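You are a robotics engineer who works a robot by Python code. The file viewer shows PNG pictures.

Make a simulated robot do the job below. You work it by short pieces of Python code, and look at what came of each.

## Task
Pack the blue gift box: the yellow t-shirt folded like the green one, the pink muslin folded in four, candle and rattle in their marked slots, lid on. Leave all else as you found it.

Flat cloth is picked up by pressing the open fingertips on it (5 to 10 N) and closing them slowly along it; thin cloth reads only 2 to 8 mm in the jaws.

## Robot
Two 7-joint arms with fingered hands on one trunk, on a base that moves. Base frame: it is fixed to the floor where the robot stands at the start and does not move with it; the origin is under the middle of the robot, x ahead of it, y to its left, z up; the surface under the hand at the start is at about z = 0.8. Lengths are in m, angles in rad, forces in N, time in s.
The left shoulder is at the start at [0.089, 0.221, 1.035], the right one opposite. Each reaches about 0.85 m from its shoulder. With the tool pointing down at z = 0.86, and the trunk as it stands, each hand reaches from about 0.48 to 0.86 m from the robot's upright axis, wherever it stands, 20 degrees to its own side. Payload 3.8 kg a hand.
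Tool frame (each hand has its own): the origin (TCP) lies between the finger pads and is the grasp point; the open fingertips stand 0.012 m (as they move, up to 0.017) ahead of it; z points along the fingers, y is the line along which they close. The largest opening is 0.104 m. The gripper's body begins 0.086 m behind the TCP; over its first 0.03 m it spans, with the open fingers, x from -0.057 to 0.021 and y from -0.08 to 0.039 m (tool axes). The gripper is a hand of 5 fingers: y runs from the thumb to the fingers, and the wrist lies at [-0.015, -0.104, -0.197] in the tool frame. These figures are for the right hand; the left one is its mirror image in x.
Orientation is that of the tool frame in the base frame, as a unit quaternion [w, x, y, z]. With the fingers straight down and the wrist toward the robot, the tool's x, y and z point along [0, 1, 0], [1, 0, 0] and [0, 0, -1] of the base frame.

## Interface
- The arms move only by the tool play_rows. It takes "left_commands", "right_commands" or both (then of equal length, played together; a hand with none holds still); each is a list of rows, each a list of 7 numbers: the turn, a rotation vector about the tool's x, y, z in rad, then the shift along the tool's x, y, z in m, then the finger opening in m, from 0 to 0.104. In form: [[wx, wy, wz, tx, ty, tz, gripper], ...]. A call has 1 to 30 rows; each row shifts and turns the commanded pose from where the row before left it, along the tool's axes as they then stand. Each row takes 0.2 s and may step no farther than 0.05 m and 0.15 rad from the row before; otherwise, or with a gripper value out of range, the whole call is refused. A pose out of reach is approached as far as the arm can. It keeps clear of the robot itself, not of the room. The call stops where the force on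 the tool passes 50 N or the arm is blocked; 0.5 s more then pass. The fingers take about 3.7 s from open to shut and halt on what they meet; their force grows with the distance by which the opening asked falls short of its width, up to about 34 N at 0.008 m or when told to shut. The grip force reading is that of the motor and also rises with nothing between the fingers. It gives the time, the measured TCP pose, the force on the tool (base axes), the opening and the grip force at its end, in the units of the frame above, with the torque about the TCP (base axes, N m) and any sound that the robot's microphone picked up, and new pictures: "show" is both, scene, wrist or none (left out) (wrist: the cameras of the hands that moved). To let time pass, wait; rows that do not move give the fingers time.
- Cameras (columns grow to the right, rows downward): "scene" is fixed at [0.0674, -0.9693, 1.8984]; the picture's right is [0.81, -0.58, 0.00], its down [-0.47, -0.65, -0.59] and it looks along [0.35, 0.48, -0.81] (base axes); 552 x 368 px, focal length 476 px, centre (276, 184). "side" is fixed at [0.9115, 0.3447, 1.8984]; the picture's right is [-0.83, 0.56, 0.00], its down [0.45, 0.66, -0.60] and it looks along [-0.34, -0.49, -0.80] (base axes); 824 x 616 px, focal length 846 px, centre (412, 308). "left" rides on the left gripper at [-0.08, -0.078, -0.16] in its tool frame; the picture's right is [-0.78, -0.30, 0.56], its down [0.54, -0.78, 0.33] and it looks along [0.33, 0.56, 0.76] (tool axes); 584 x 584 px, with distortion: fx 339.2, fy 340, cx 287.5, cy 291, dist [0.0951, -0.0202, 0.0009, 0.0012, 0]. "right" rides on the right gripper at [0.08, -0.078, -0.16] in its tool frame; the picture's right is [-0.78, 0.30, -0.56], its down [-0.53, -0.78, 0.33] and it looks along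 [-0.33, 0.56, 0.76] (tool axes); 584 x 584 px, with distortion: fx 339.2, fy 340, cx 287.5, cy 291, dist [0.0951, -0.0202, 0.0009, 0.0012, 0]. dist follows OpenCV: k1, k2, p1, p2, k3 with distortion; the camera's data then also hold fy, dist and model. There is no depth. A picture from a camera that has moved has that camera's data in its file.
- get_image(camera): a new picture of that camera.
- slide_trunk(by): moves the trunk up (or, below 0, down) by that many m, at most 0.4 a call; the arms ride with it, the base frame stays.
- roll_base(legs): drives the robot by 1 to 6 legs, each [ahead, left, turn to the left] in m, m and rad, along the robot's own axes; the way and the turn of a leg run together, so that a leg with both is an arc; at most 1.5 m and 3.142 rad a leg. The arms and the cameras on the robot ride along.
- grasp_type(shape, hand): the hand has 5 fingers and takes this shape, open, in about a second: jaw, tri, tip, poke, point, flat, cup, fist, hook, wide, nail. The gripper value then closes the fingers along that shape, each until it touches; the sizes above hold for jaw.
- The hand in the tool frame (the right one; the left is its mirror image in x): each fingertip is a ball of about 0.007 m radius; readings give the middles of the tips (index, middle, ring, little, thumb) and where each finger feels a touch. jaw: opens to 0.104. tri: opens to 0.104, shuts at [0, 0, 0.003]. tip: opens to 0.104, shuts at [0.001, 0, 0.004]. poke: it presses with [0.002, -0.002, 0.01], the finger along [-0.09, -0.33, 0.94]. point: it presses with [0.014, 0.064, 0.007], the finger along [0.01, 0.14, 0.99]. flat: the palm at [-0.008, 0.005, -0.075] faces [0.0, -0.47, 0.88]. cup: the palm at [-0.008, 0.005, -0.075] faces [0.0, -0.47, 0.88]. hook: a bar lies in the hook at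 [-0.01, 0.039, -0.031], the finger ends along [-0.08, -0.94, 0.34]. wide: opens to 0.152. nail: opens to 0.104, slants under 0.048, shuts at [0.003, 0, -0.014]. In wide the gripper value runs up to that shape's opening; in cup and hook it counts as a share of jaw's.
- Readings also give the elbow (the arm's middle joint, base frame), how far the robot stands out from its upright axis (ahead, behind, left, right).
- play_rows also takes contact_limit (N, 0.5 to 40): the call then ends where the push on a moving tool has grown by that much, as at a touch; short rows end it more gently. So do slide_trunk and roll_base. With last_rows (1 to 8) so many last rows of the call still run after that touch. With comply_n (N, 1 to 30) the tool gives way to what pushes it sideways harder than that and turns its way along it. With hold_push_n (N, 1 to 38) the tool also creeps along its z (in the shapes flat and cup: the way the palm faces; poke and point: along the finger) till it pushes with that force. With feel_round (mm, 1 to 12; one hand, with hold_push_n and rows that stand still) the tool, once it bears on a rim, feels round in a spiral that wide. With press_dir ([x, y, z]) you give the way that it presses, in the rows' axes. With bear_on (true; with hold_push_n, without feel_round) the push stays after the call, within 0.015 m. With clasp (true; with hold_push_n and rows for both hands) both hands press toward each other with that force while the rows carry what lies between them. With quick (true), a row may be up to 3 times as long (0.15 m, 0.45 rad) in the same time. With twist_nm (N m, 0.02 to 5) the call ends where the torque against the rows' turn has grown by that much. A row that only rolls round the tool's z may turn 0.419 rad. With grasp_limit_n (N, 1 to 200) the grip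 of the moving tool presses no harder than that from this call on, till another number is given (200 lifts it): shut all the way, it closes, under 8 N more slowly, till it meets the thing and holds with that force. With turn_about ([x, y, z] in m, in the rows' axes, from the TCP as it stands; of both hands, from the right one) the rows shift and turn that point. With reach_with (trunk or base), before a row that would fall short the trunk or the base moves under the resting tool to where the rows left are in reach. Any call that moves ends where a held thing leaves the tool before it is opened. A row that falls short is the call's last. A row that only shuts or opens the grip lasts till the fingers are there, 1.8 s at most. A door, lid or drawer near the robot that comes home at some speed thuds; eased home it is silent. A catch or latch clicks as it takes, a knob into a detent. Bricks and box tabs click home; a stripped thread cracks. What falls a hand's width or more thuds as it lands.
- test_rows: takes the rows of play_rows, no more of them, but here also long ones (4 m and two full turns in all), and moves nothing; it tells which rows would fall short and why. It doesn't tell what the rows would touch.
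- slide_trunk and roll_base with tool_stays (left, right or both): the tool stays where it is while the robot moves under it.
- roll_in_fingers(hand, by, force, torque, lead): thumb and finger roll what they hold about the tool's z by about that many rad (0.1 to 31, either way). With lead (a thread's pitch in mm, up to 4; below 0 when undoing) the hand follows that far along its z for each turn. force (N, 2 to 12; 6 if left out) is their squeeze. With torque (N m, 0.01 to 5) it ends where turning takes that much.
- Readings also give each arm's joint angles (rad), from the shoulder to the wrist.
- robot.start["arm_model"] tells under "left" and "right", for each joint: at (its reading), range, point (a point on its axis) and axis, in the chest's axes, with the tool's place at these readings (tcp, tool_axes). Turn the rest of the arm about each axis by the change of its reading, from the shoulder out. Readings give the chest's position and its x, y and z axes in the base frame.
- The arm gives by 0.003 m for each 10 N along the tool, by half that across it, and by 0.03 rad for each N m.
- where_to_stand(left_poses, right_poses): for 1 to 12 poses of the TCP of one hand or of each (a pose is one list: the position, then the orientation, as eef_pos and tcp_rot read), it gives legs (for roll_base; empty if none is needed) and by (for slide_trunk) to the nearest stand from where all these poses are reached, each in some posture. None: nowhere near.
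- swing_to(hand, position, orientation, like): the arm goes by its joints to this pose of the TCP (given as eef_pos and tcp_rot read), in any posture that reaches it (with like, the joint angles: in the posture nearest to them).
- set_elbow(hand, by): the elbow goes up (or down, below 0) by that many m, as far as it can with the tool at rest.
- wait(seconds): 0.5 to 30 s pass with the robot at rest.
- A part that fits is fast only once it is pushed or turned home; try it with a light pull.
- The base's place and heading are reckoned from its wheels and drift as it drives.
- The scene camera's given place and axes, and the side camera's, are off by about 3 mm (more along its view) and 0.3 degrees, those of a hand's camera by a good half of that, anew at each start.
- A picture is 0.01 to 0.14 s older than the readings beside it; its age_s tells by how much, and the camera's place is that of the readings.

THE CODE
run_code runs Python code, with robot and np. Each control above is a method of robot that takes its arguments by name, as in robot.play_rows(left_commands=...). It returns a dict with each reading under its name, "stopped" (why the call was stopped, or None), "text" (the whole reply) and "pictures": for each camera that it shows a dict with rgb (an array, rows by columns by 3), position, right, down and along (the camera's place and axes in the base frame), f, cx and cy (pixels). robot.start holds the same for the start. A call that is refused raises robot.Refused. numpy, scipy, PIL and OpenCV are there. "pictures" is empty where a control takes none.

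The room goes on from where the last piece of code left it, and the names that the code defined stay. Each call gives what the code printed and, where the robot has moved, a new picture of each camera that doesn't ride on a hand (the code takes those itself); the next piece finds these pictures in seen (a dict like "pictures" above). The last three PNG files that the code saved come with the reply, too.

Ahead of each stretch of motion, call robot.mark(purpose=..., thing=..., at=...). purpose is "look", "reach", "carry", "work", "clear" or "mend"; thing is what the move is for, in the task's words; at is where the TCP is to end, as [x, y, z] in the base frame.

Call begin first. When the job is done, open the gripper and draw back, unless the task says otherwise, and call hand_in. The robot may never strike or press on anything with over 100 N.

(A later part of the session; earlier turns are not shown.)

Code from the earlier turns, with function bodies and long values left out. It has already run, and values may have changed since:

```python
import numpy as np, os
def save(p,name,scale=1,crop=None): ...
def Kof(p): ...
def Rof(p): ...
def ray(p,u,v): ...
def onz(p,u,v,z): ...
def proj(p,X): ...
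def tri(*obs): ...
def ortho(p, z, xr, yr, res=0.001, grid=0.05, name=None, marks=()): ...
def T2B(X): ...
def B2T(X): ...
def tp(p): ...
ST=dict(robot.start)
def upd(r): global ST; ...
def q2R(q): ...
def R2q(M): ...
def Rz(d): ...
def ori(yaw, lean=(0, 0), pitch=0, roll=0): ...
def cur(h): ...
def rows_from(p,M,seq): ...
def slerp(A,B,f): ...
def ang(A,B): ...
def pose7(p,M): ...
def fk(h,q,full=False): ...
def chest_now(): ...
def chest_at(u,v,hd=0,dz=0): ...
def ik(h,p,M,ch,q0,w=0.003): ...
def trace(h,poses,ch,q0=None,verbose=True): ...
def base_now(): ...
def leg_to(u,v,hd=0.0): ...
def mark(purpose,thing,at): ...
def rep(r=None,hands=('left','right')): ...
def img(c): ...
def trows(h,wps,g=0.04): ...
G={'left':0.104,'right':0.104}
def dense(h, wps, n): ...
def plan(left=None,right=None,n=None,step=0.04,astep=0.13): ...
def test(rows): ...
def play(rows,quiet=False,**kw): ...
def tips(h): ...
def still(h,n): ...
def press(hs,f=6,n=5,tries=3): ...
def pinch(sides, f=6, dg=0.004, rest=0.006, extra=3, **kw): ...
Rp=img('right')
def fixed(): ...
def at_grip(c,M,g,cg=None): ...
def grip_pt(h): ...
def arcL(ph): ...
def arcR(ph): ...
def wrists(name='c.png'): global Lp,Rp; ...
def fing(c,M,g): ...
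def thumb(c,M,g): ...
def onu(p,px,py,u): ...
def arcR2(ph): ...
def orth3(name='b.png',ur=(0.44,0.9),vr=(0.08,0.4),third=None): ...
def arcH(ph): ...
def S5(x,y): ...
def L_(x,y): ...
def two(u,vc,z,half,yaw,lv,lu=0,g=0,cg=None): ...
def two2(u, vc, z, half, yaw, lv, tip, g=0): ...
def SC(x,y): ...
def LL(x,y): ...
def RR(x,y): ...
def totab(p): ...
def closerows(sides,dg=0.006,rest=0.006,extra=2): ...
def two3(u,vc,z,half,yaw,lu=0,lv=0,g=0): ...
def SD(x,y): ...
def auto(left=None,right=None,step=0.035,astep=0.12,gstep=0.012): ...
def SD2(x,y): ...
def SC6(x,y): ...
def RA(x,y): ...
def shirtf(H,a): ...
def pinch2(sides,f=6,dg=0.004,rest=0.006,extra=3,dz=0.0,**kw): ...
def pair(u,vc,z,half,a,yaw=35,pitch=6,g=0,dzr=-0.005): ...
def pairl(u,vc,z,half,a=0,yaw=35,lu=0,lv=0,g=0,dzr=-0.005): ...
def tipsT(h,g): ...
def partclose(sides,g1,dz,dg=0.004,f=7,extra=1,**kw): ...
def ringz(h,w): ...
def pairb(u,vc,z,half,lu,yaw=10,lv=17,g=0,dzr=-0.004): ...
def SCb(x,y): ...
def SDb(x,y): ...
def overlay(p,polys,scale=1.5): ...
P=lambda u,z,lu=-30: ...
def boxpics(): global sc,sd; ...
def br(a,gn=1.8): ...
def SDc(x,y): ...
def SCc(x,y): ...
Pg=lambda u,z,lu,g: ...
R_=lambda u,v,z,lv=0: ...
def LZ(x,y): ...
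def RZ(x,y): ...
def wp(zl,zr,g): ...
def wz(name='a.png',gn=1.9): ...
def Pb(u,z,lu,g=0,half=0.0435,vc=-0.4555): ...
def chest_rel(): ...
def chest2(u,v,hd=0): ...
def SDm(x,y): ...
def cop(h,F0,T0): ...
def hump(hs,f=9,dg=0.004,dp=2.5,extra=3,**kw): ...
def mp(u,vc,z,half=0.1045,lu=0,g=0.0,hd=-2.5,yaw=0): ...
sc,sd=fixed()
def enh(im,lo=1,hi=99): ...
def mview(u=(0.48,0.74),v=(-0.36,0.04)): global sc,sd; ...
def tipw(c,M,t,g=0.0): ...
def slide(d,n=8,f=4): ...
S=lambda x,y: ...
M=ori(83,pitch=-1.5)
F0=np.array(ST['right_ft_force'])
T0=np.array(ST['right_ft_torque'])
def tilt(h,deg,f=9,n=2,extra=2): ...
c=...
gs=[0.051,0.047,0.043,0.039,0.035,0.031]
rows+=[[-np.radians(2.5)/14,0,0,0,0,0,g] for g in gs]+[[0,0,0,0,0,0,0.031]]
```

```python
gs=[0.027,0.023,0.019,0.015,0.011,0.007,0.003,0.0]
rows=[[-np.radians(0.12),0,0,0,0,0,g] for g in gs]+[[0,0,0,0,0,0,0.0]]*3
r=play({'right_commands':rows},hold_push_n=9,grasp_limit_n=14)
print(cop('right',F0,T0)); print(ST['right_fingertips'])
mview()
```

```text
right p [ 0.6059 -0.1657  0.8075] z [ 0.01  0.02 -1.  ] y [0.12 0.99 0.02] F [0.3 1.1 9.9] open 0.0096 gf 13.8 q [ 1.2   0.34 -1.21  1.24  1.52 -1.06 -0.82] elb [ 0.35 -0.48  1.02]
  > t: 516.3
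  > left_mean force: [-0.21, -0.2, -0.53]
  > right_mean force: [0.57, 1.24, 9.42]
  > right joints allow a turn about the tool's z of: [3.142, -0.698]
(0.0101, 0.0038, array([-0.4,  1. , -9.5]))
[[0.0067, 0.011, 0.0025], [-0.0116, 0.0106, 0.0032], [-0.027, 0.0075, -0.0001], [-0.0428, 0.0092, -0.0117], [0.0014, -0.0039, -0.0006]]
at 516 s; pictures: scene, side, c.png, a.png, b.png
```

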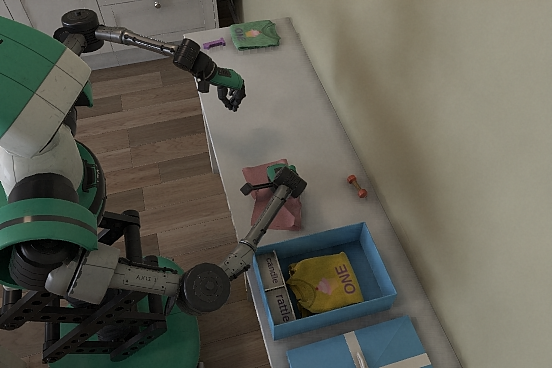

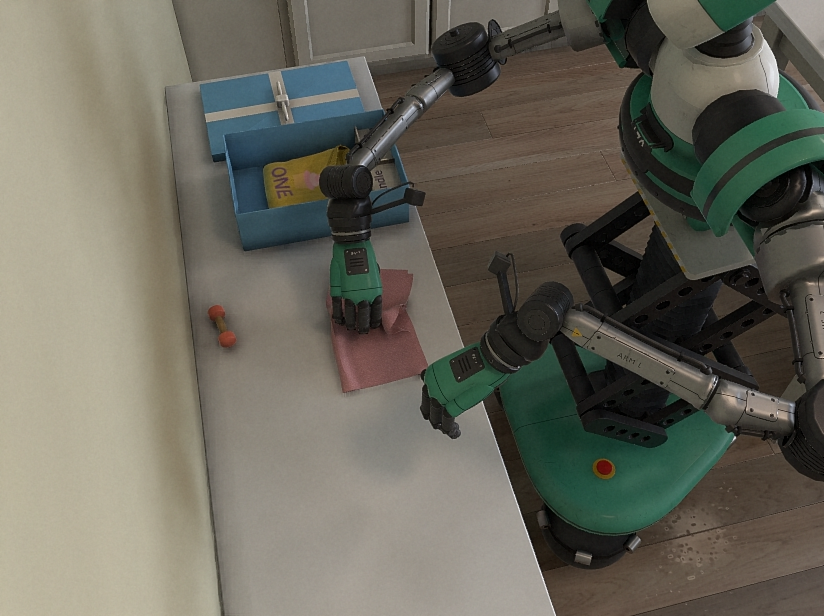

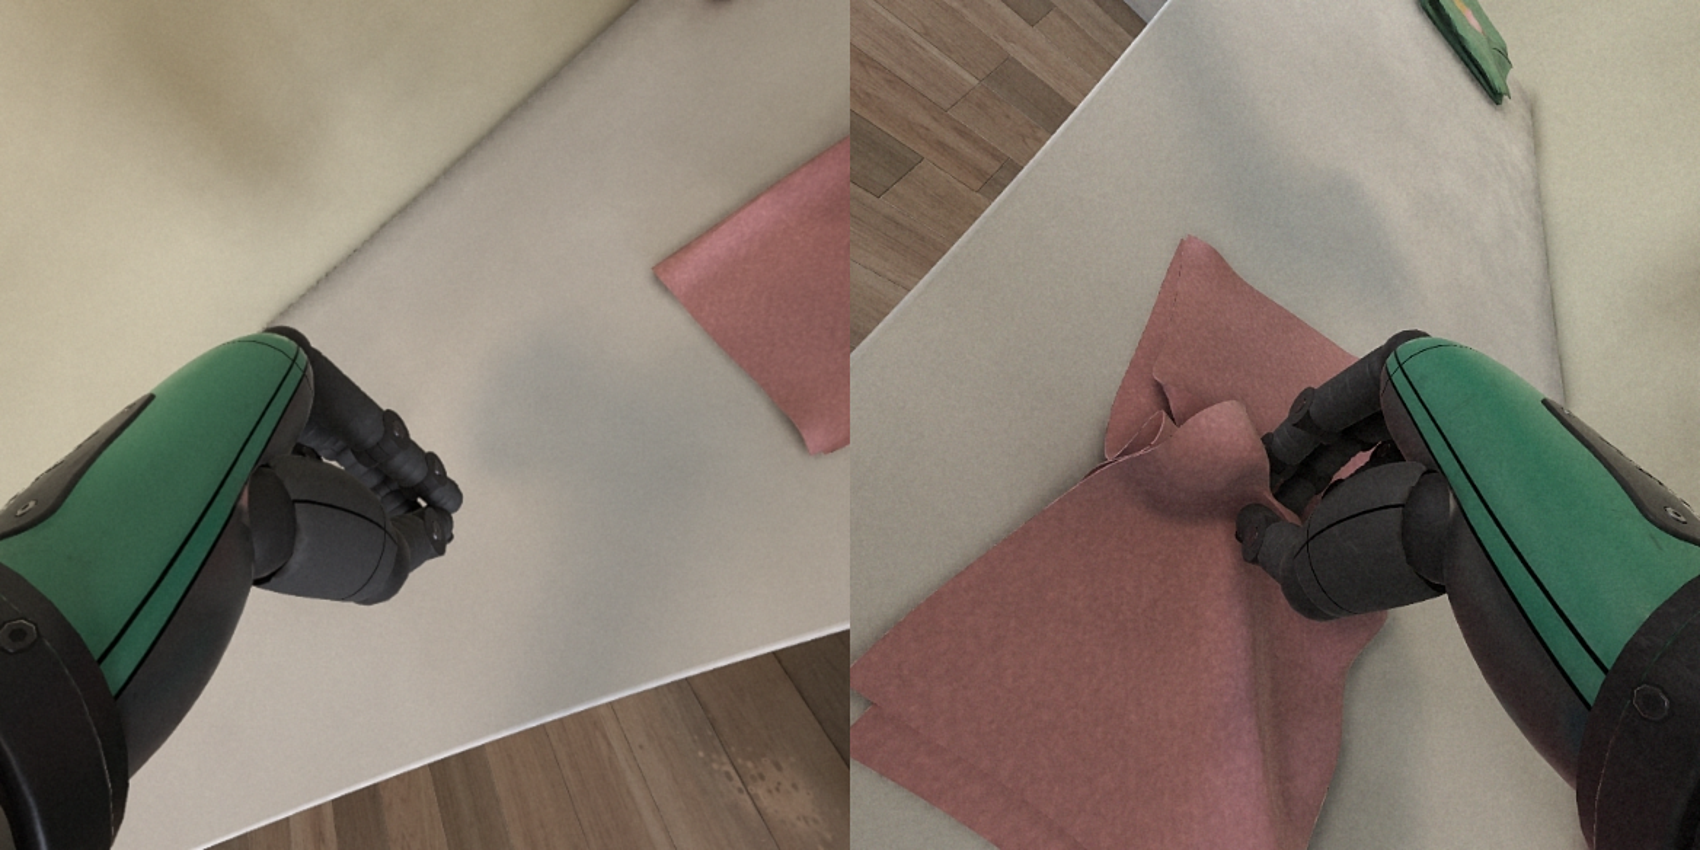

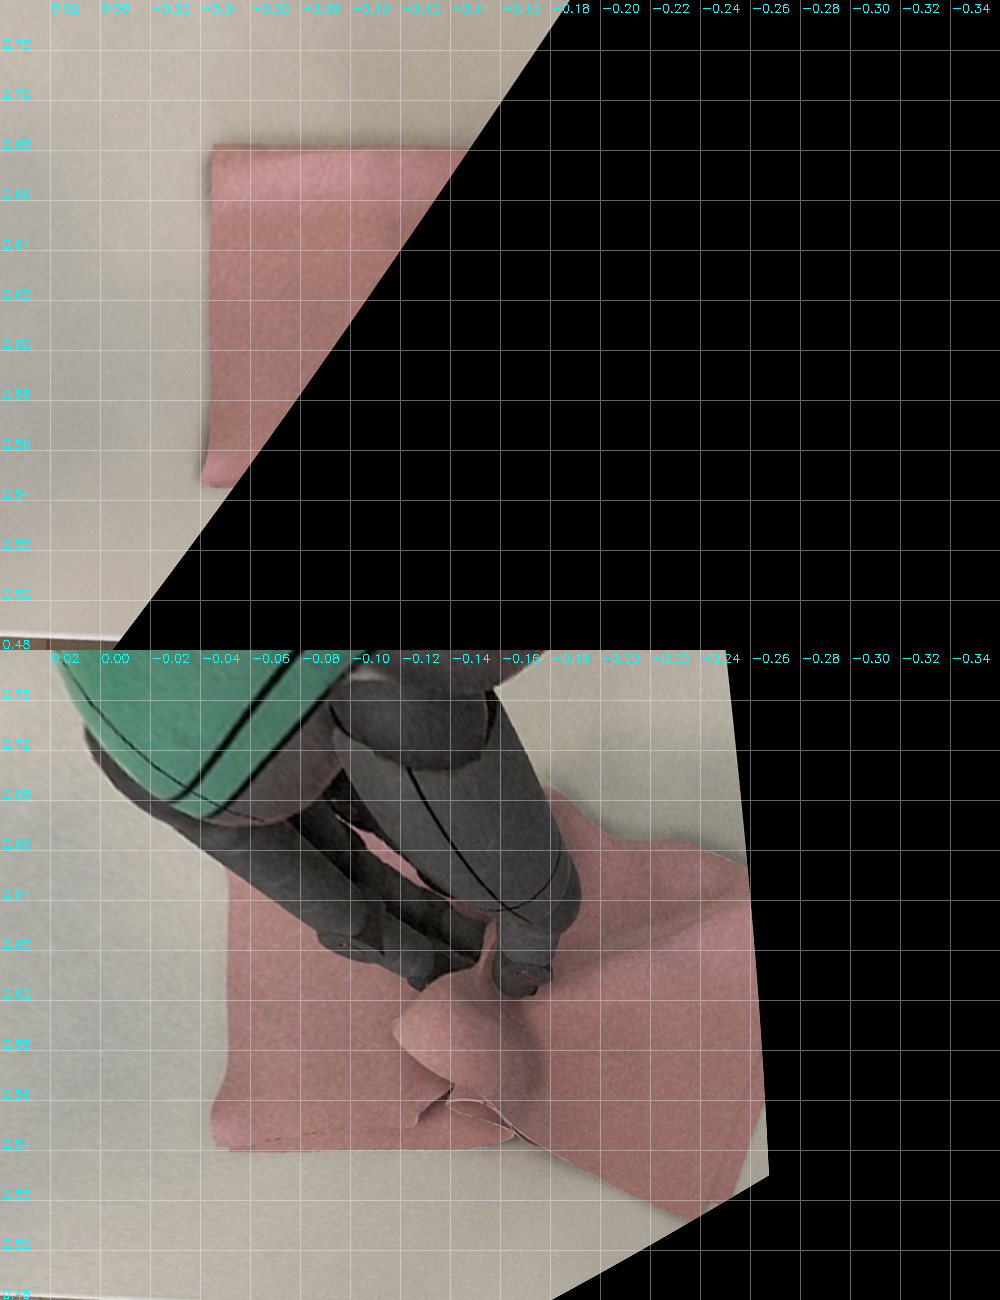

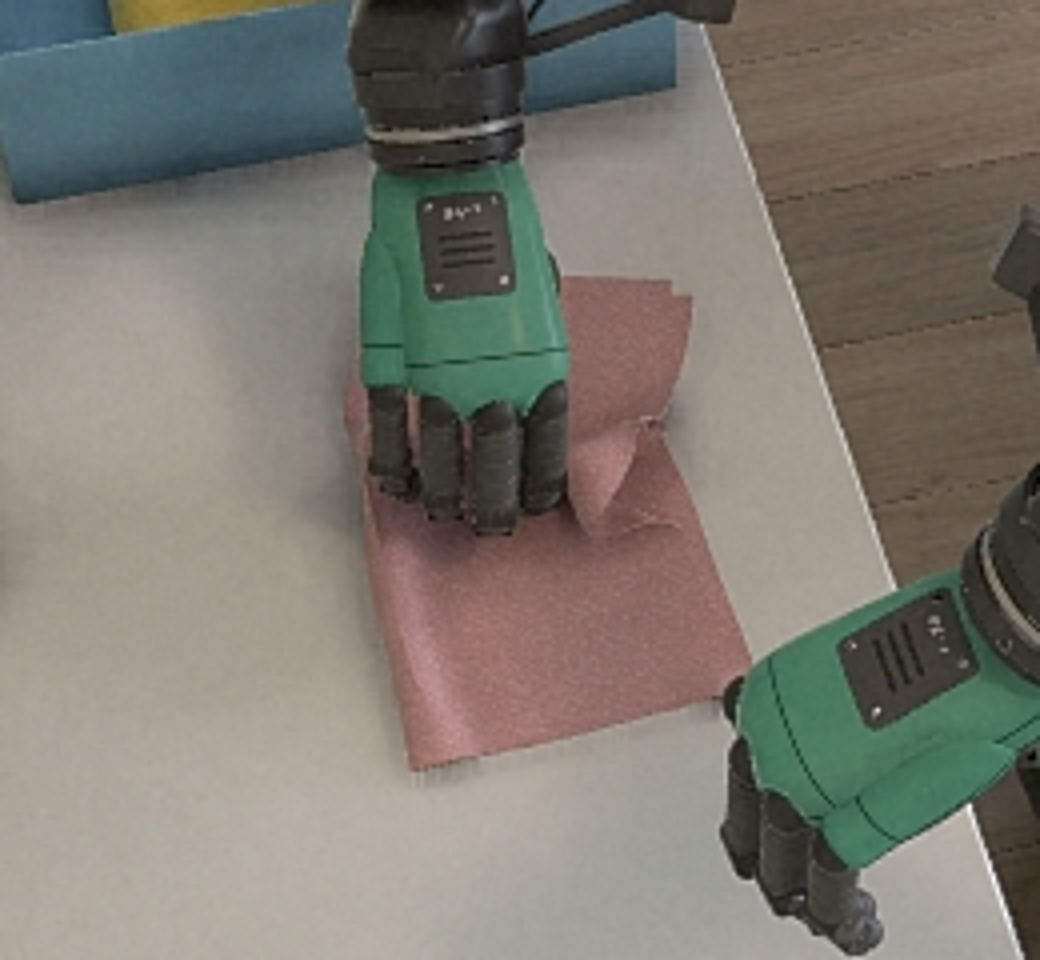

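```python
mark('work','pink muslin',(0.606,-0.166,0.885))
p,M=cur('right')
r=play(auto(right=[(p+[0,0,0.02],M,0.0),(p+[0,0,0.075],ori(83),0.0)],step=0.01))
def hview():
    global sc,sd
    wrists(); sc,sd=fixed()
    save(br(sd['rgb'][200:440,240:500],1.4),'b.png',4)
    save(br(sc['rgb'][110:290,190:370],1.6),'a.png',5)
hview()
```

```text
right p [ 0.6067 -0.1666  0.8777] z [-0. -0. -1.] y [ 0.12  0.99 -0.  ] F [-0.1  0.4  0.2] open 0.0041 gf 13.8 q [ 1.3   0.36 -1.16  1.31  1.53 -1.19 -0.7 ] elb [ 0.36 -0.49  1.05]
  > t: 518.3
  > right joints allow a turn about the tool's z of: [3.142, -0.873]
at 519 s; pictures: scene, side, c.png, b.png, a.png
```

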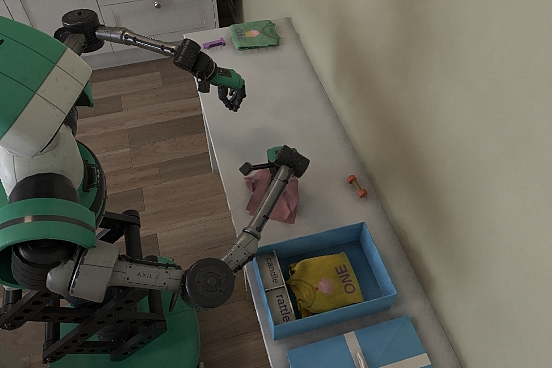

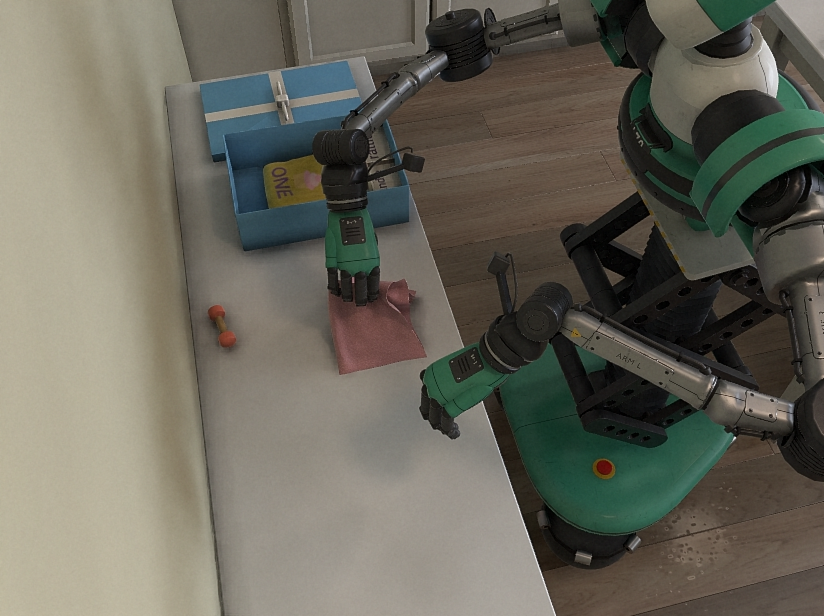

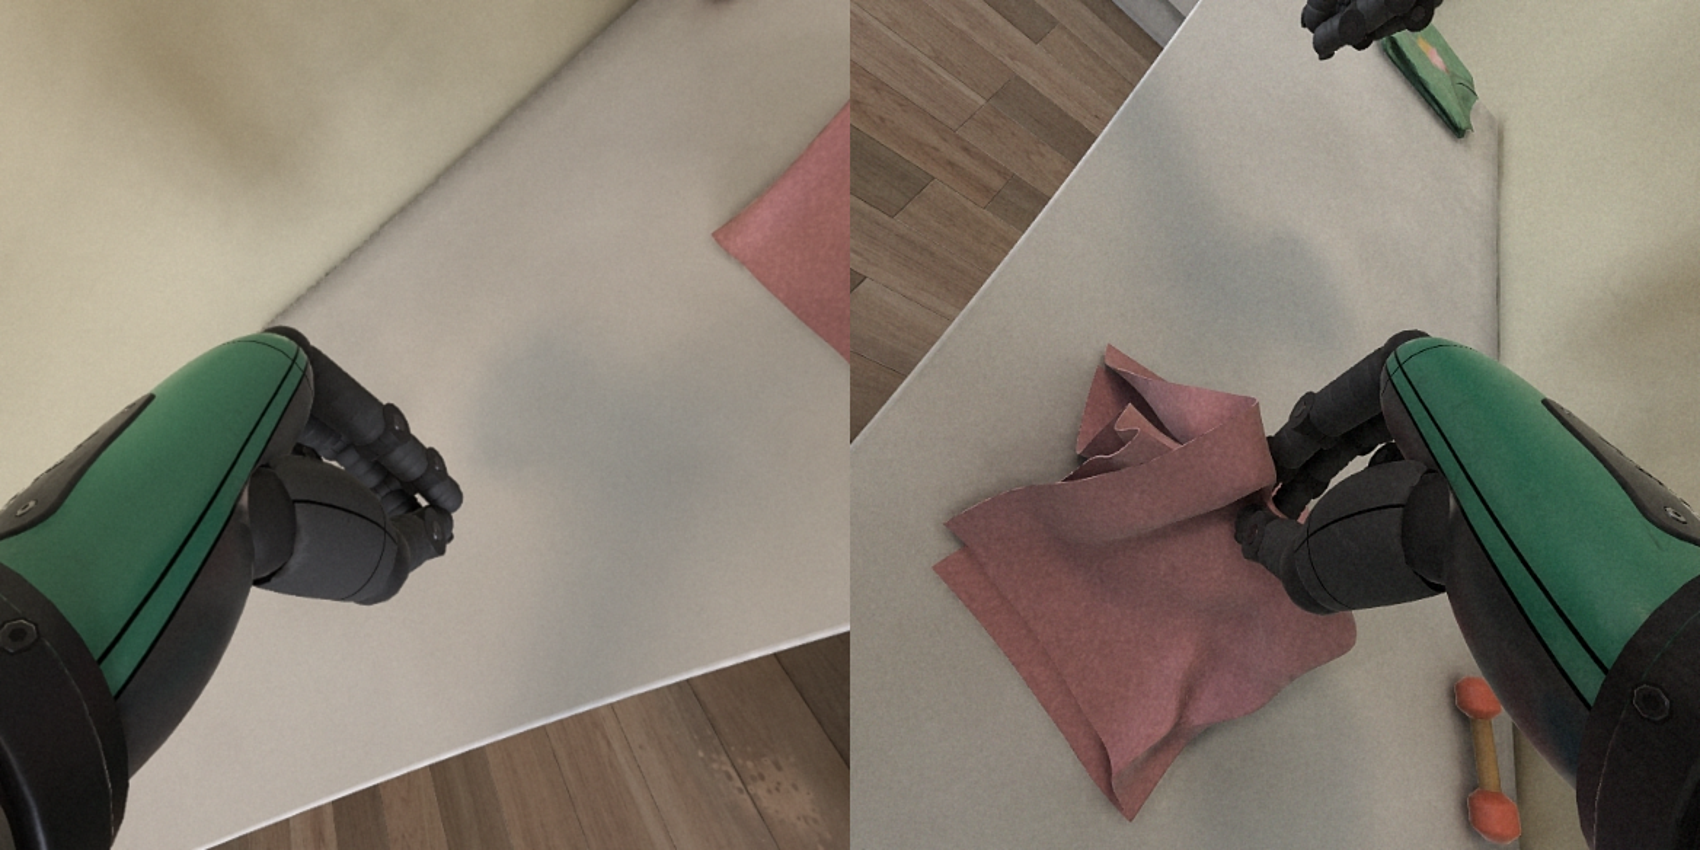

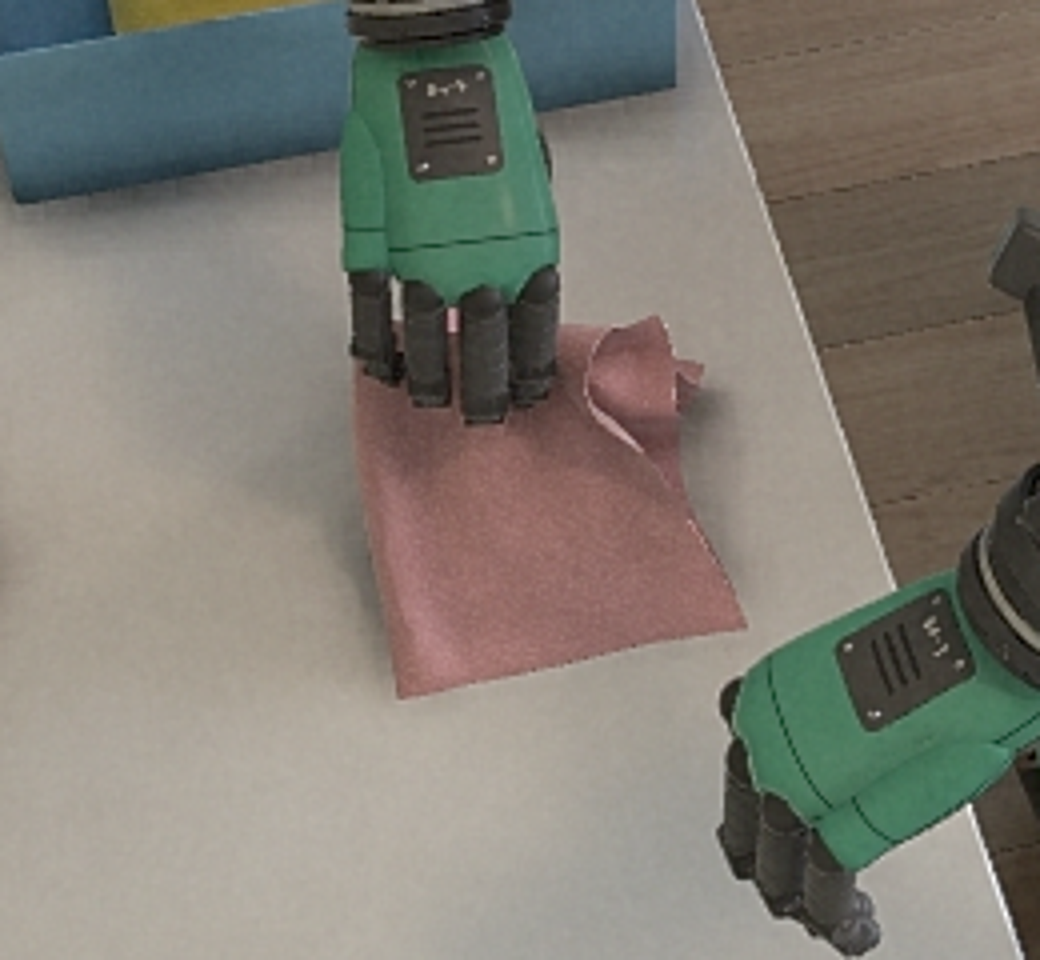

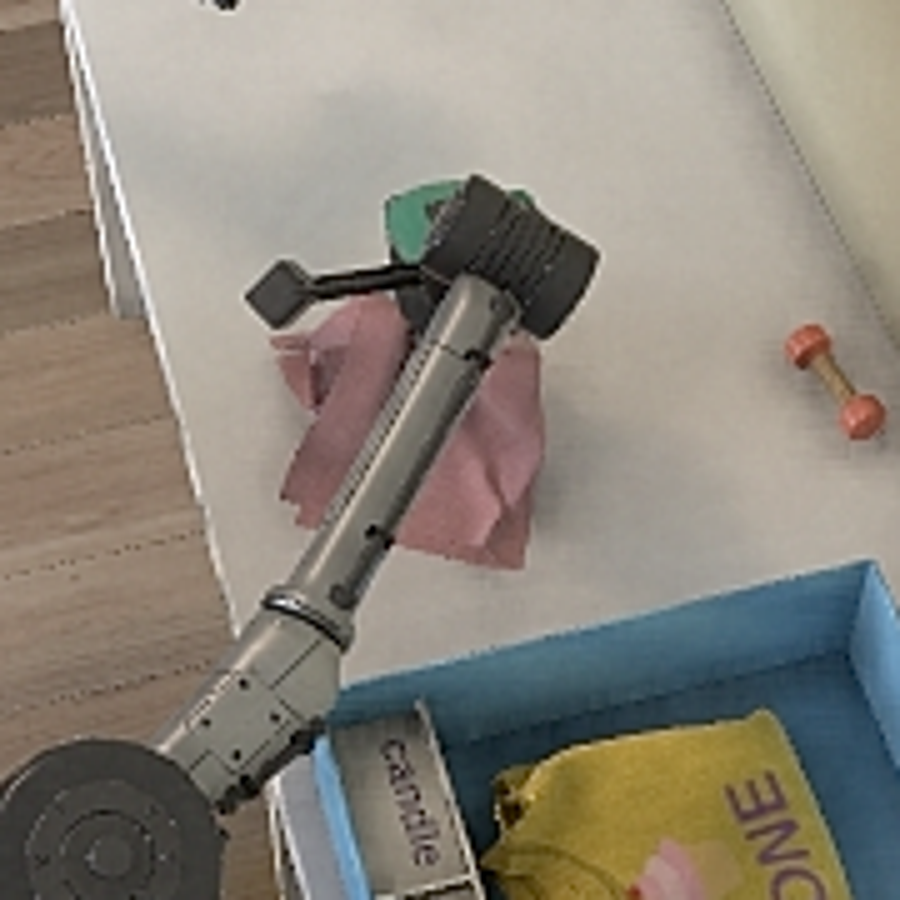

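```python
mark('work','pink muslin',(0.60,-0.175,0.965))
r=play(auto(right=[(np.array([0.606,-0.168,0.93]),ori(83),0.0),(np.array([0.60,-0.175,0.968]),ori(83),0.0)],step=0.012))
hview()
save(br(Rp['rgb'][200:584,0:384],1.3),'c.png',3)
```

```text
right p [ 0.5998 -0.1753  0.9673] z [-0. -0. -1.] y [ 0.12  0.99 -0.  ] F [0.  0.5 0.1] open 0.0041 gf 14.3 q [ 1.42  0.4  -1.11  1.39  1.6  -1.32 -0.6 ] elb [ 0.37 -0.5   1.08]
  > t: 520.7
  > right joints allow a turn about the tool's z of: [3.316, -1.047]
at 522 s; pictures: scene, side, b.png, a.png, c.png
```

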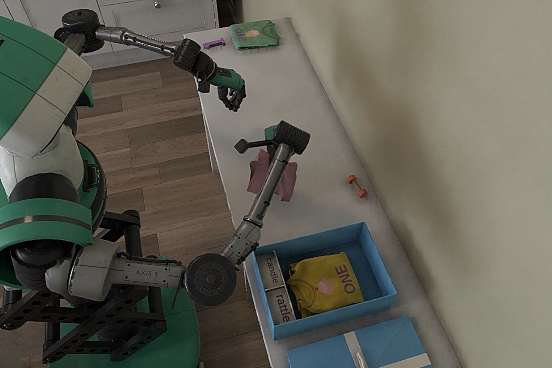

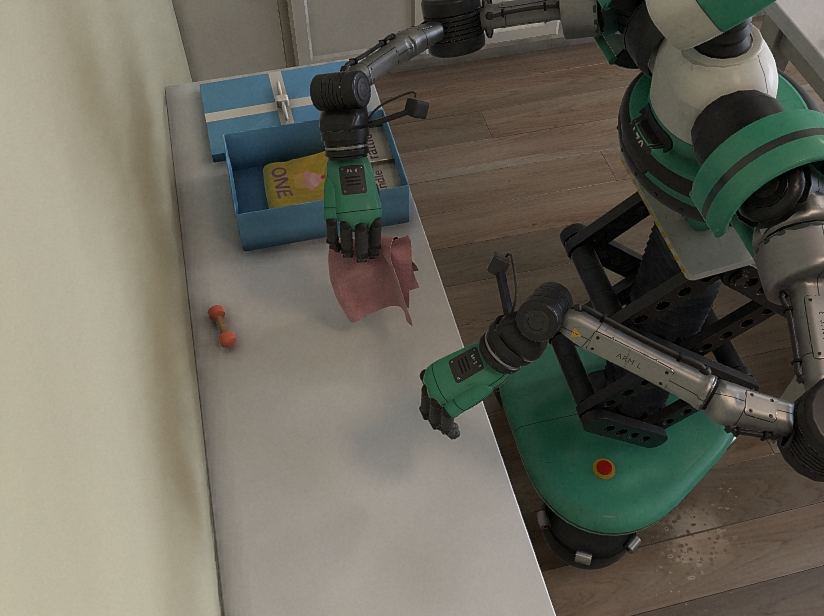

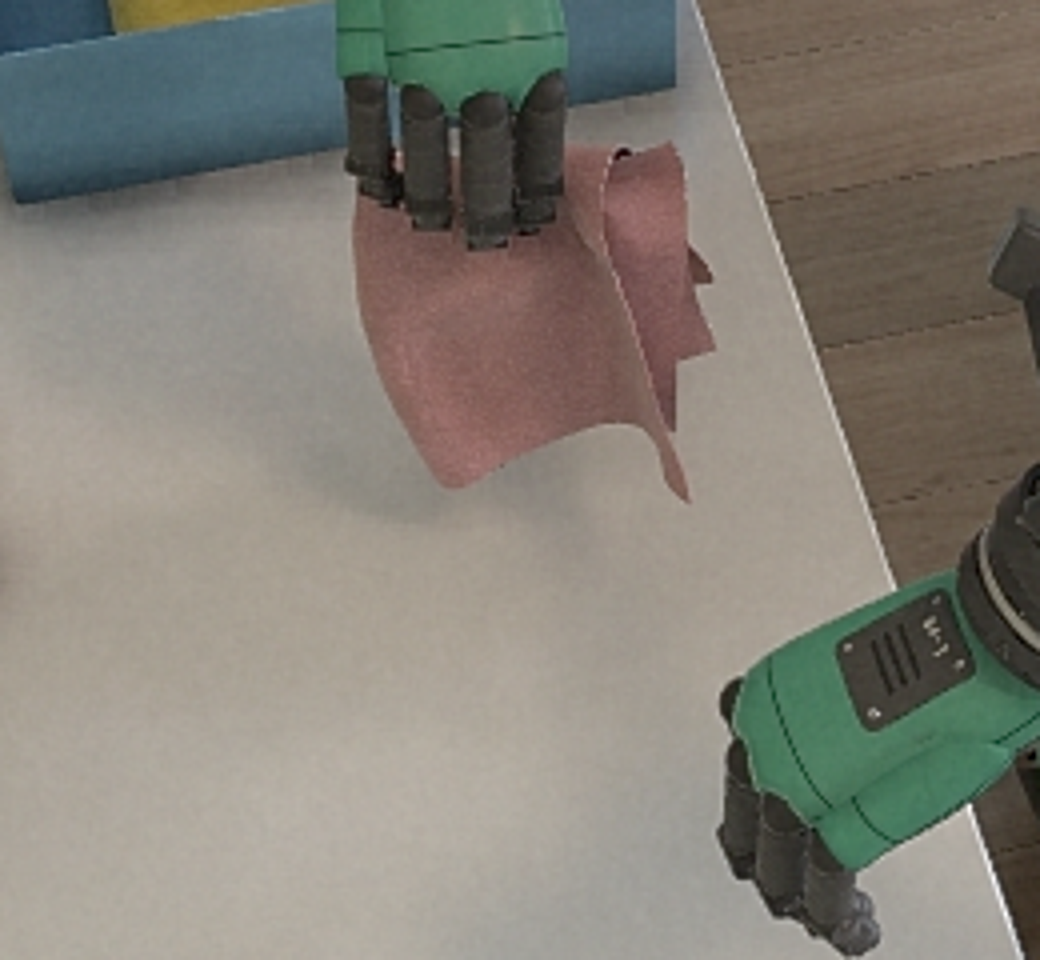

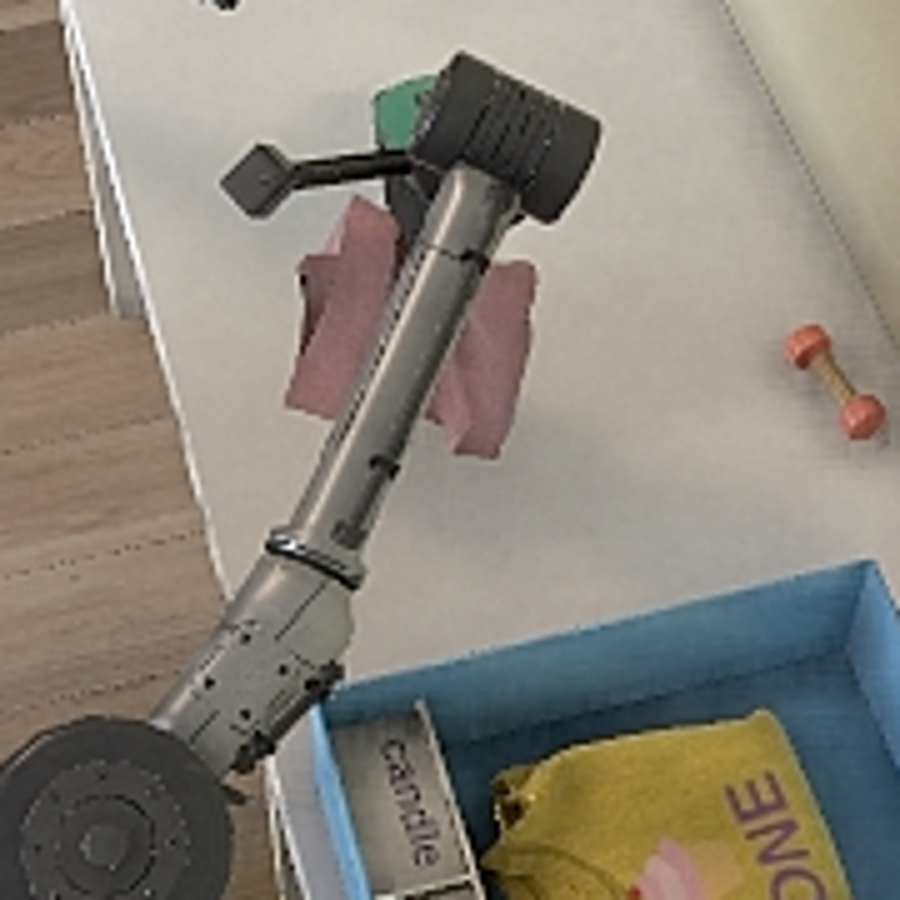

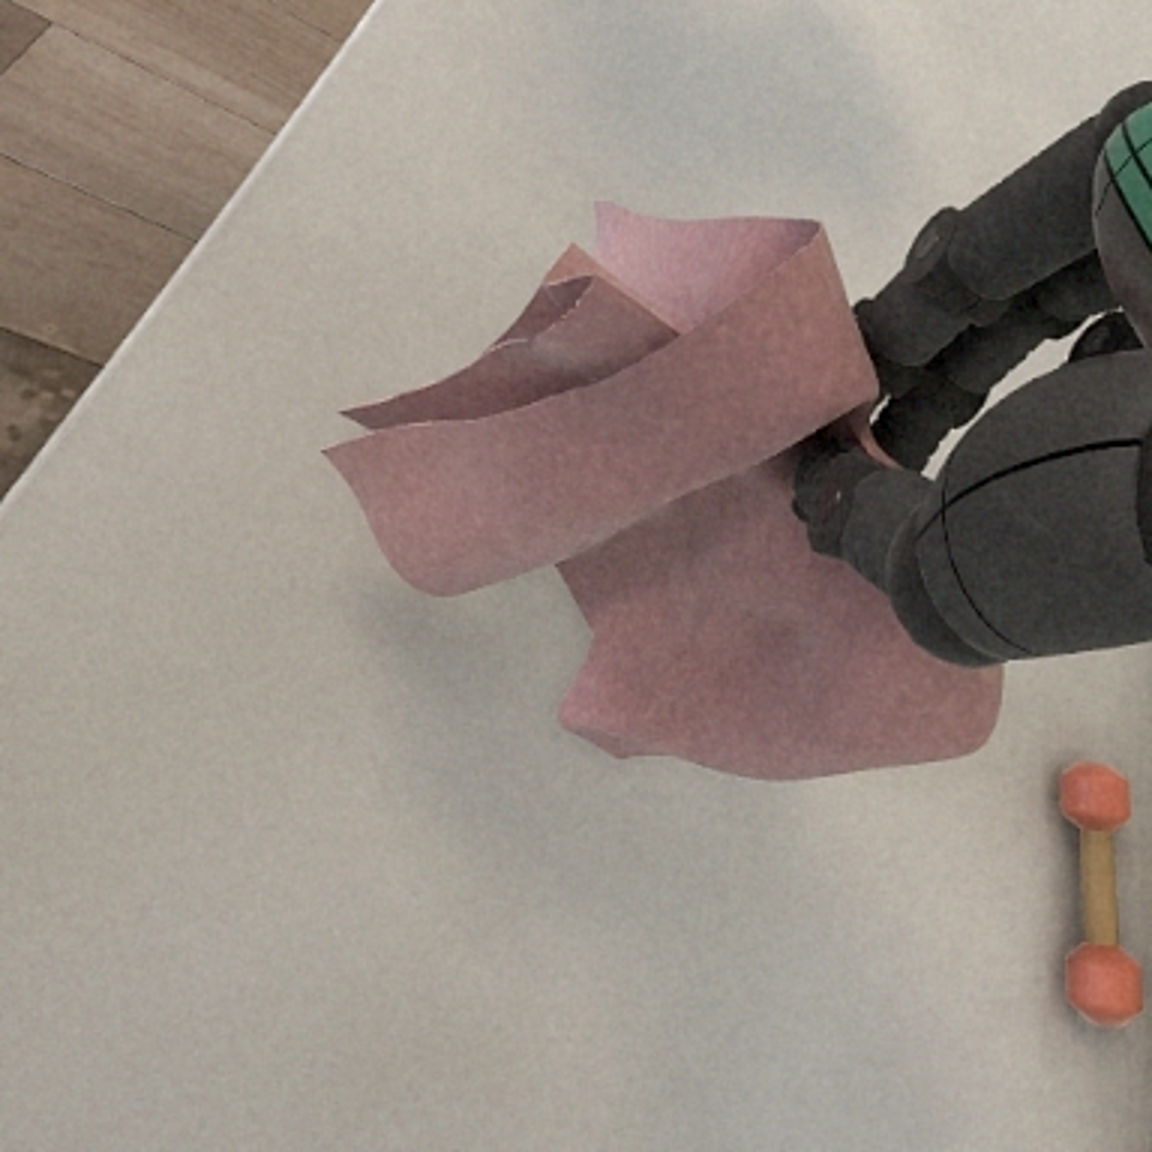

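```python
Rc=lambda x,y:(Rp,x/3-0.33,200+y/3-0.33)
Sd=lambda x,y:(sd,240+x/4-0.375,200+y/4-0.375)
Sc=lambda x,y:(sc,190+x/5-0.4,110+y/5-0.4)
off=np.array([-0.010,-0.024,-0.002])
def shiftcam(p,d):
    q=dict(p); q['position']=np.array(p['position'])+T2B(d); return q
print(Rp.keys(), Rp['position'], sd['position'])
```

```text
dict_keys(['position', 'right', 'down', 'along', 'f', 'cx', 'cy', 'fy', 'dist', 'model', 'age_s', 'rgb']) [ 0.5119 -0.2424  1.1277] [0.7376 0.637  1.8984]
at 522 s; pictures: none, as the robot has not moved
```

```python
def recam(p,c0=(0.6143,-0.1411),c1=(0.604,-0.1665),dz=-0.002,a=-2.5):
    q=dict(p); R=Rz(a)
    q['position']=R@(np.array(p['position'])-[c0[0],c0[1],0])+[c1[0],c1[1],dz]
    for k_ in('right','down','along'): q[k_]=R@np.array(p[k_])
    return q
sd2=recam(sd); sc2=recam(sc)
Sd=lambda x,y:(sd2,240+x/4-0.375,200+y/4-0.375)
Sc=lambda x,y:(sc2,190+x/5-0.4,110+y/5-0.4)
print('A',tri(Rc(820,222),Sc(356,196)),tri(Rc(820,222),Sc(356,196),Sd(607,175)))
print('B',tri(Rc(573,243),Sc(303,262)),tri(Rc(595,277),Sd(672,142)),tri(Rc(573,243),Sd(672,142)))
print('C',tri(Rc(597,202),Sd(688,503)))
print('D',tri(Rc(322,450),Sd(712,281),Sc(287,405)))
print('E',tri(Rc(340,412),Sd(716,350)))
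print('F',tri(Rc(573,243),Sd(676,432)),tri(Rc(545,287),Sd(676,432)))
print('G',tri(Rc(1000,720),Sc(535,268)))
print('I',tri(Rc(562,715),Sc(462,455)),tri(Rc(622,757),Sc(497,458)))
print('H',onz(*Sd(455,488),0.84))
print(cur('right')[0])
```

```text
A (array([ 0.5555, -0.1728,  1.022 ]), [0.0047, 0.0047]) (array([ 0.5638, -0.1541,  0.9976]), [0.0054, 0.0057, 0.0006])
B (array([ 0.5389, -0.1411,  0.9356]), [0.0054, 0.0054]) (array([ 0.538 , -0.1712,  0.9876]), [0.0026, 0.0026]) (array([ 0.5356, -0.1692,  0.9888]), [0.0002, 0.0002])
C (array([ 0.5545, -0.0939,  0.8754]), [0.0019, 0.0019])
D (array([ 0.5155, -0.1856,  0.8815]), [0.0078, 0.0017, 0.0072])
E (array([ 0.5211, -0.1686,  0.8637]), [0.0022, 0.0022])
F (array([ 0.5514, -0.1164,  0.8894]), [0.0009, 0.0009]) (array([ 0.55  , -0.125 ,  0.8778]), [0.0021, 0.0021])
G (array([ 0.6354, -0.2112,  0.976 ]), [0.0017, 0.0017])
I (array([ 0.601 , -0.216 ,  0.8363]), [0.0052, 0.0052]) (array([ 0.6195, -0.2223,  0.8357]), [0.0064, 0.0064])
H [ 0.6293 -0.1501  0.84  ]
[ 0.5998 -0.1753  0.9673]
at 522 s; pictures: none, as the robot has not moved
```

```python
def rp(u,v,z,yaw,lu,lv,g=0.0):
    return (np.array([u,v,z]),Rz(-2.5)@ori(yaw,lean=(lu,lv)),g)
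for uu,lu in((0.41,12),(0.41,20),(0.41,28)):
    W=[rp(0.53,-0.21,0.985,55,3,3),rp(0.44,-0.31,0.985,22,lu*0.6,7),rp(uu,-0.452,0.975,0,lu,10),rp(uu+0.01,-0.452,0.94,0,lu,10)]
    rows=auto(right=W,step=0.022,astep=0.1); test(rows)
```

```text
rows 20 | every row is in reach
rows 20 | every row is in reach
rows 20 | every row is in reach
at 522 s; pictures: scene, side
```

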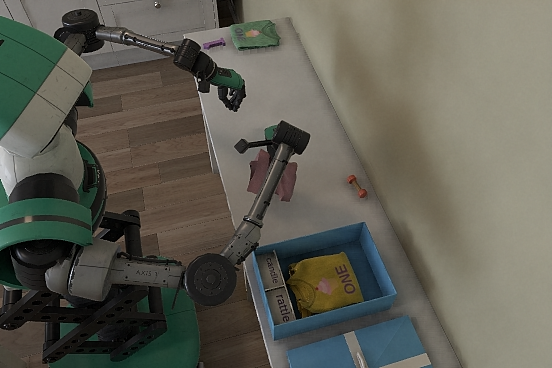

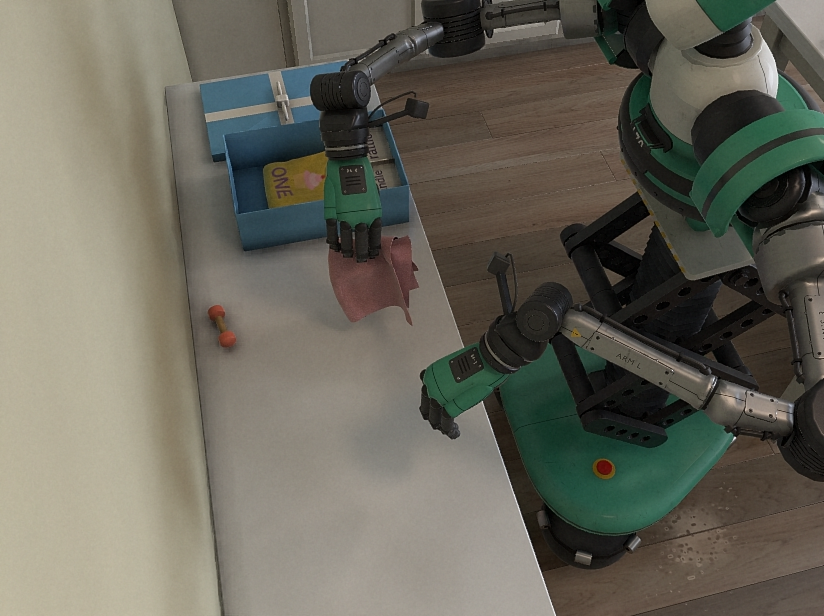

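```python
mark('carry','pink muslin',(0.68,-0.455,0.858))
W=[rp(0.52,-0.20,0.98,55,3,3),rp(0.425,-0.30,0.98,22,8,7),rp(0.405,-0.43,0.965,3,14,10),rp(0.42,-0.452,0.95,0,16,10)]
rows=auto(right=W,step=0.02,astep=0.1); test(rows)
r=play(rows)
def bview():
    global sc,sd,Rp
    Rp=img('right'); sc,sd=fixed()
    save(br(Rp['rgb'],1.3),'c.png',2)
    save(br(sd['rgb'][40:270,200:500],1.4),'b.png',4)
    save(br(sc['rgb'][190:368,190:420],1.7),'a.png',5)
bview()
```

```text
rows 21 | every row is in reach
right p [ 0.419  -0.4519  0.95  ] z [-0.28 -0.16 -0.95] y [ 0.96 -0.07 -0.27] F [-0.1  0.5  0.3] open 0.0038 gf 13.6 q [ 1.35  1.38 -1.13  2.43  1.19 -1.61  0.95] elb [ 0.17 -0.68  1.13]
  > t: 526.6
  > right joints allow a turn about the tool's z of: [0.524, -3.84]
at 527 s; pictures: scene, side, c.png, b.png, a.png
```

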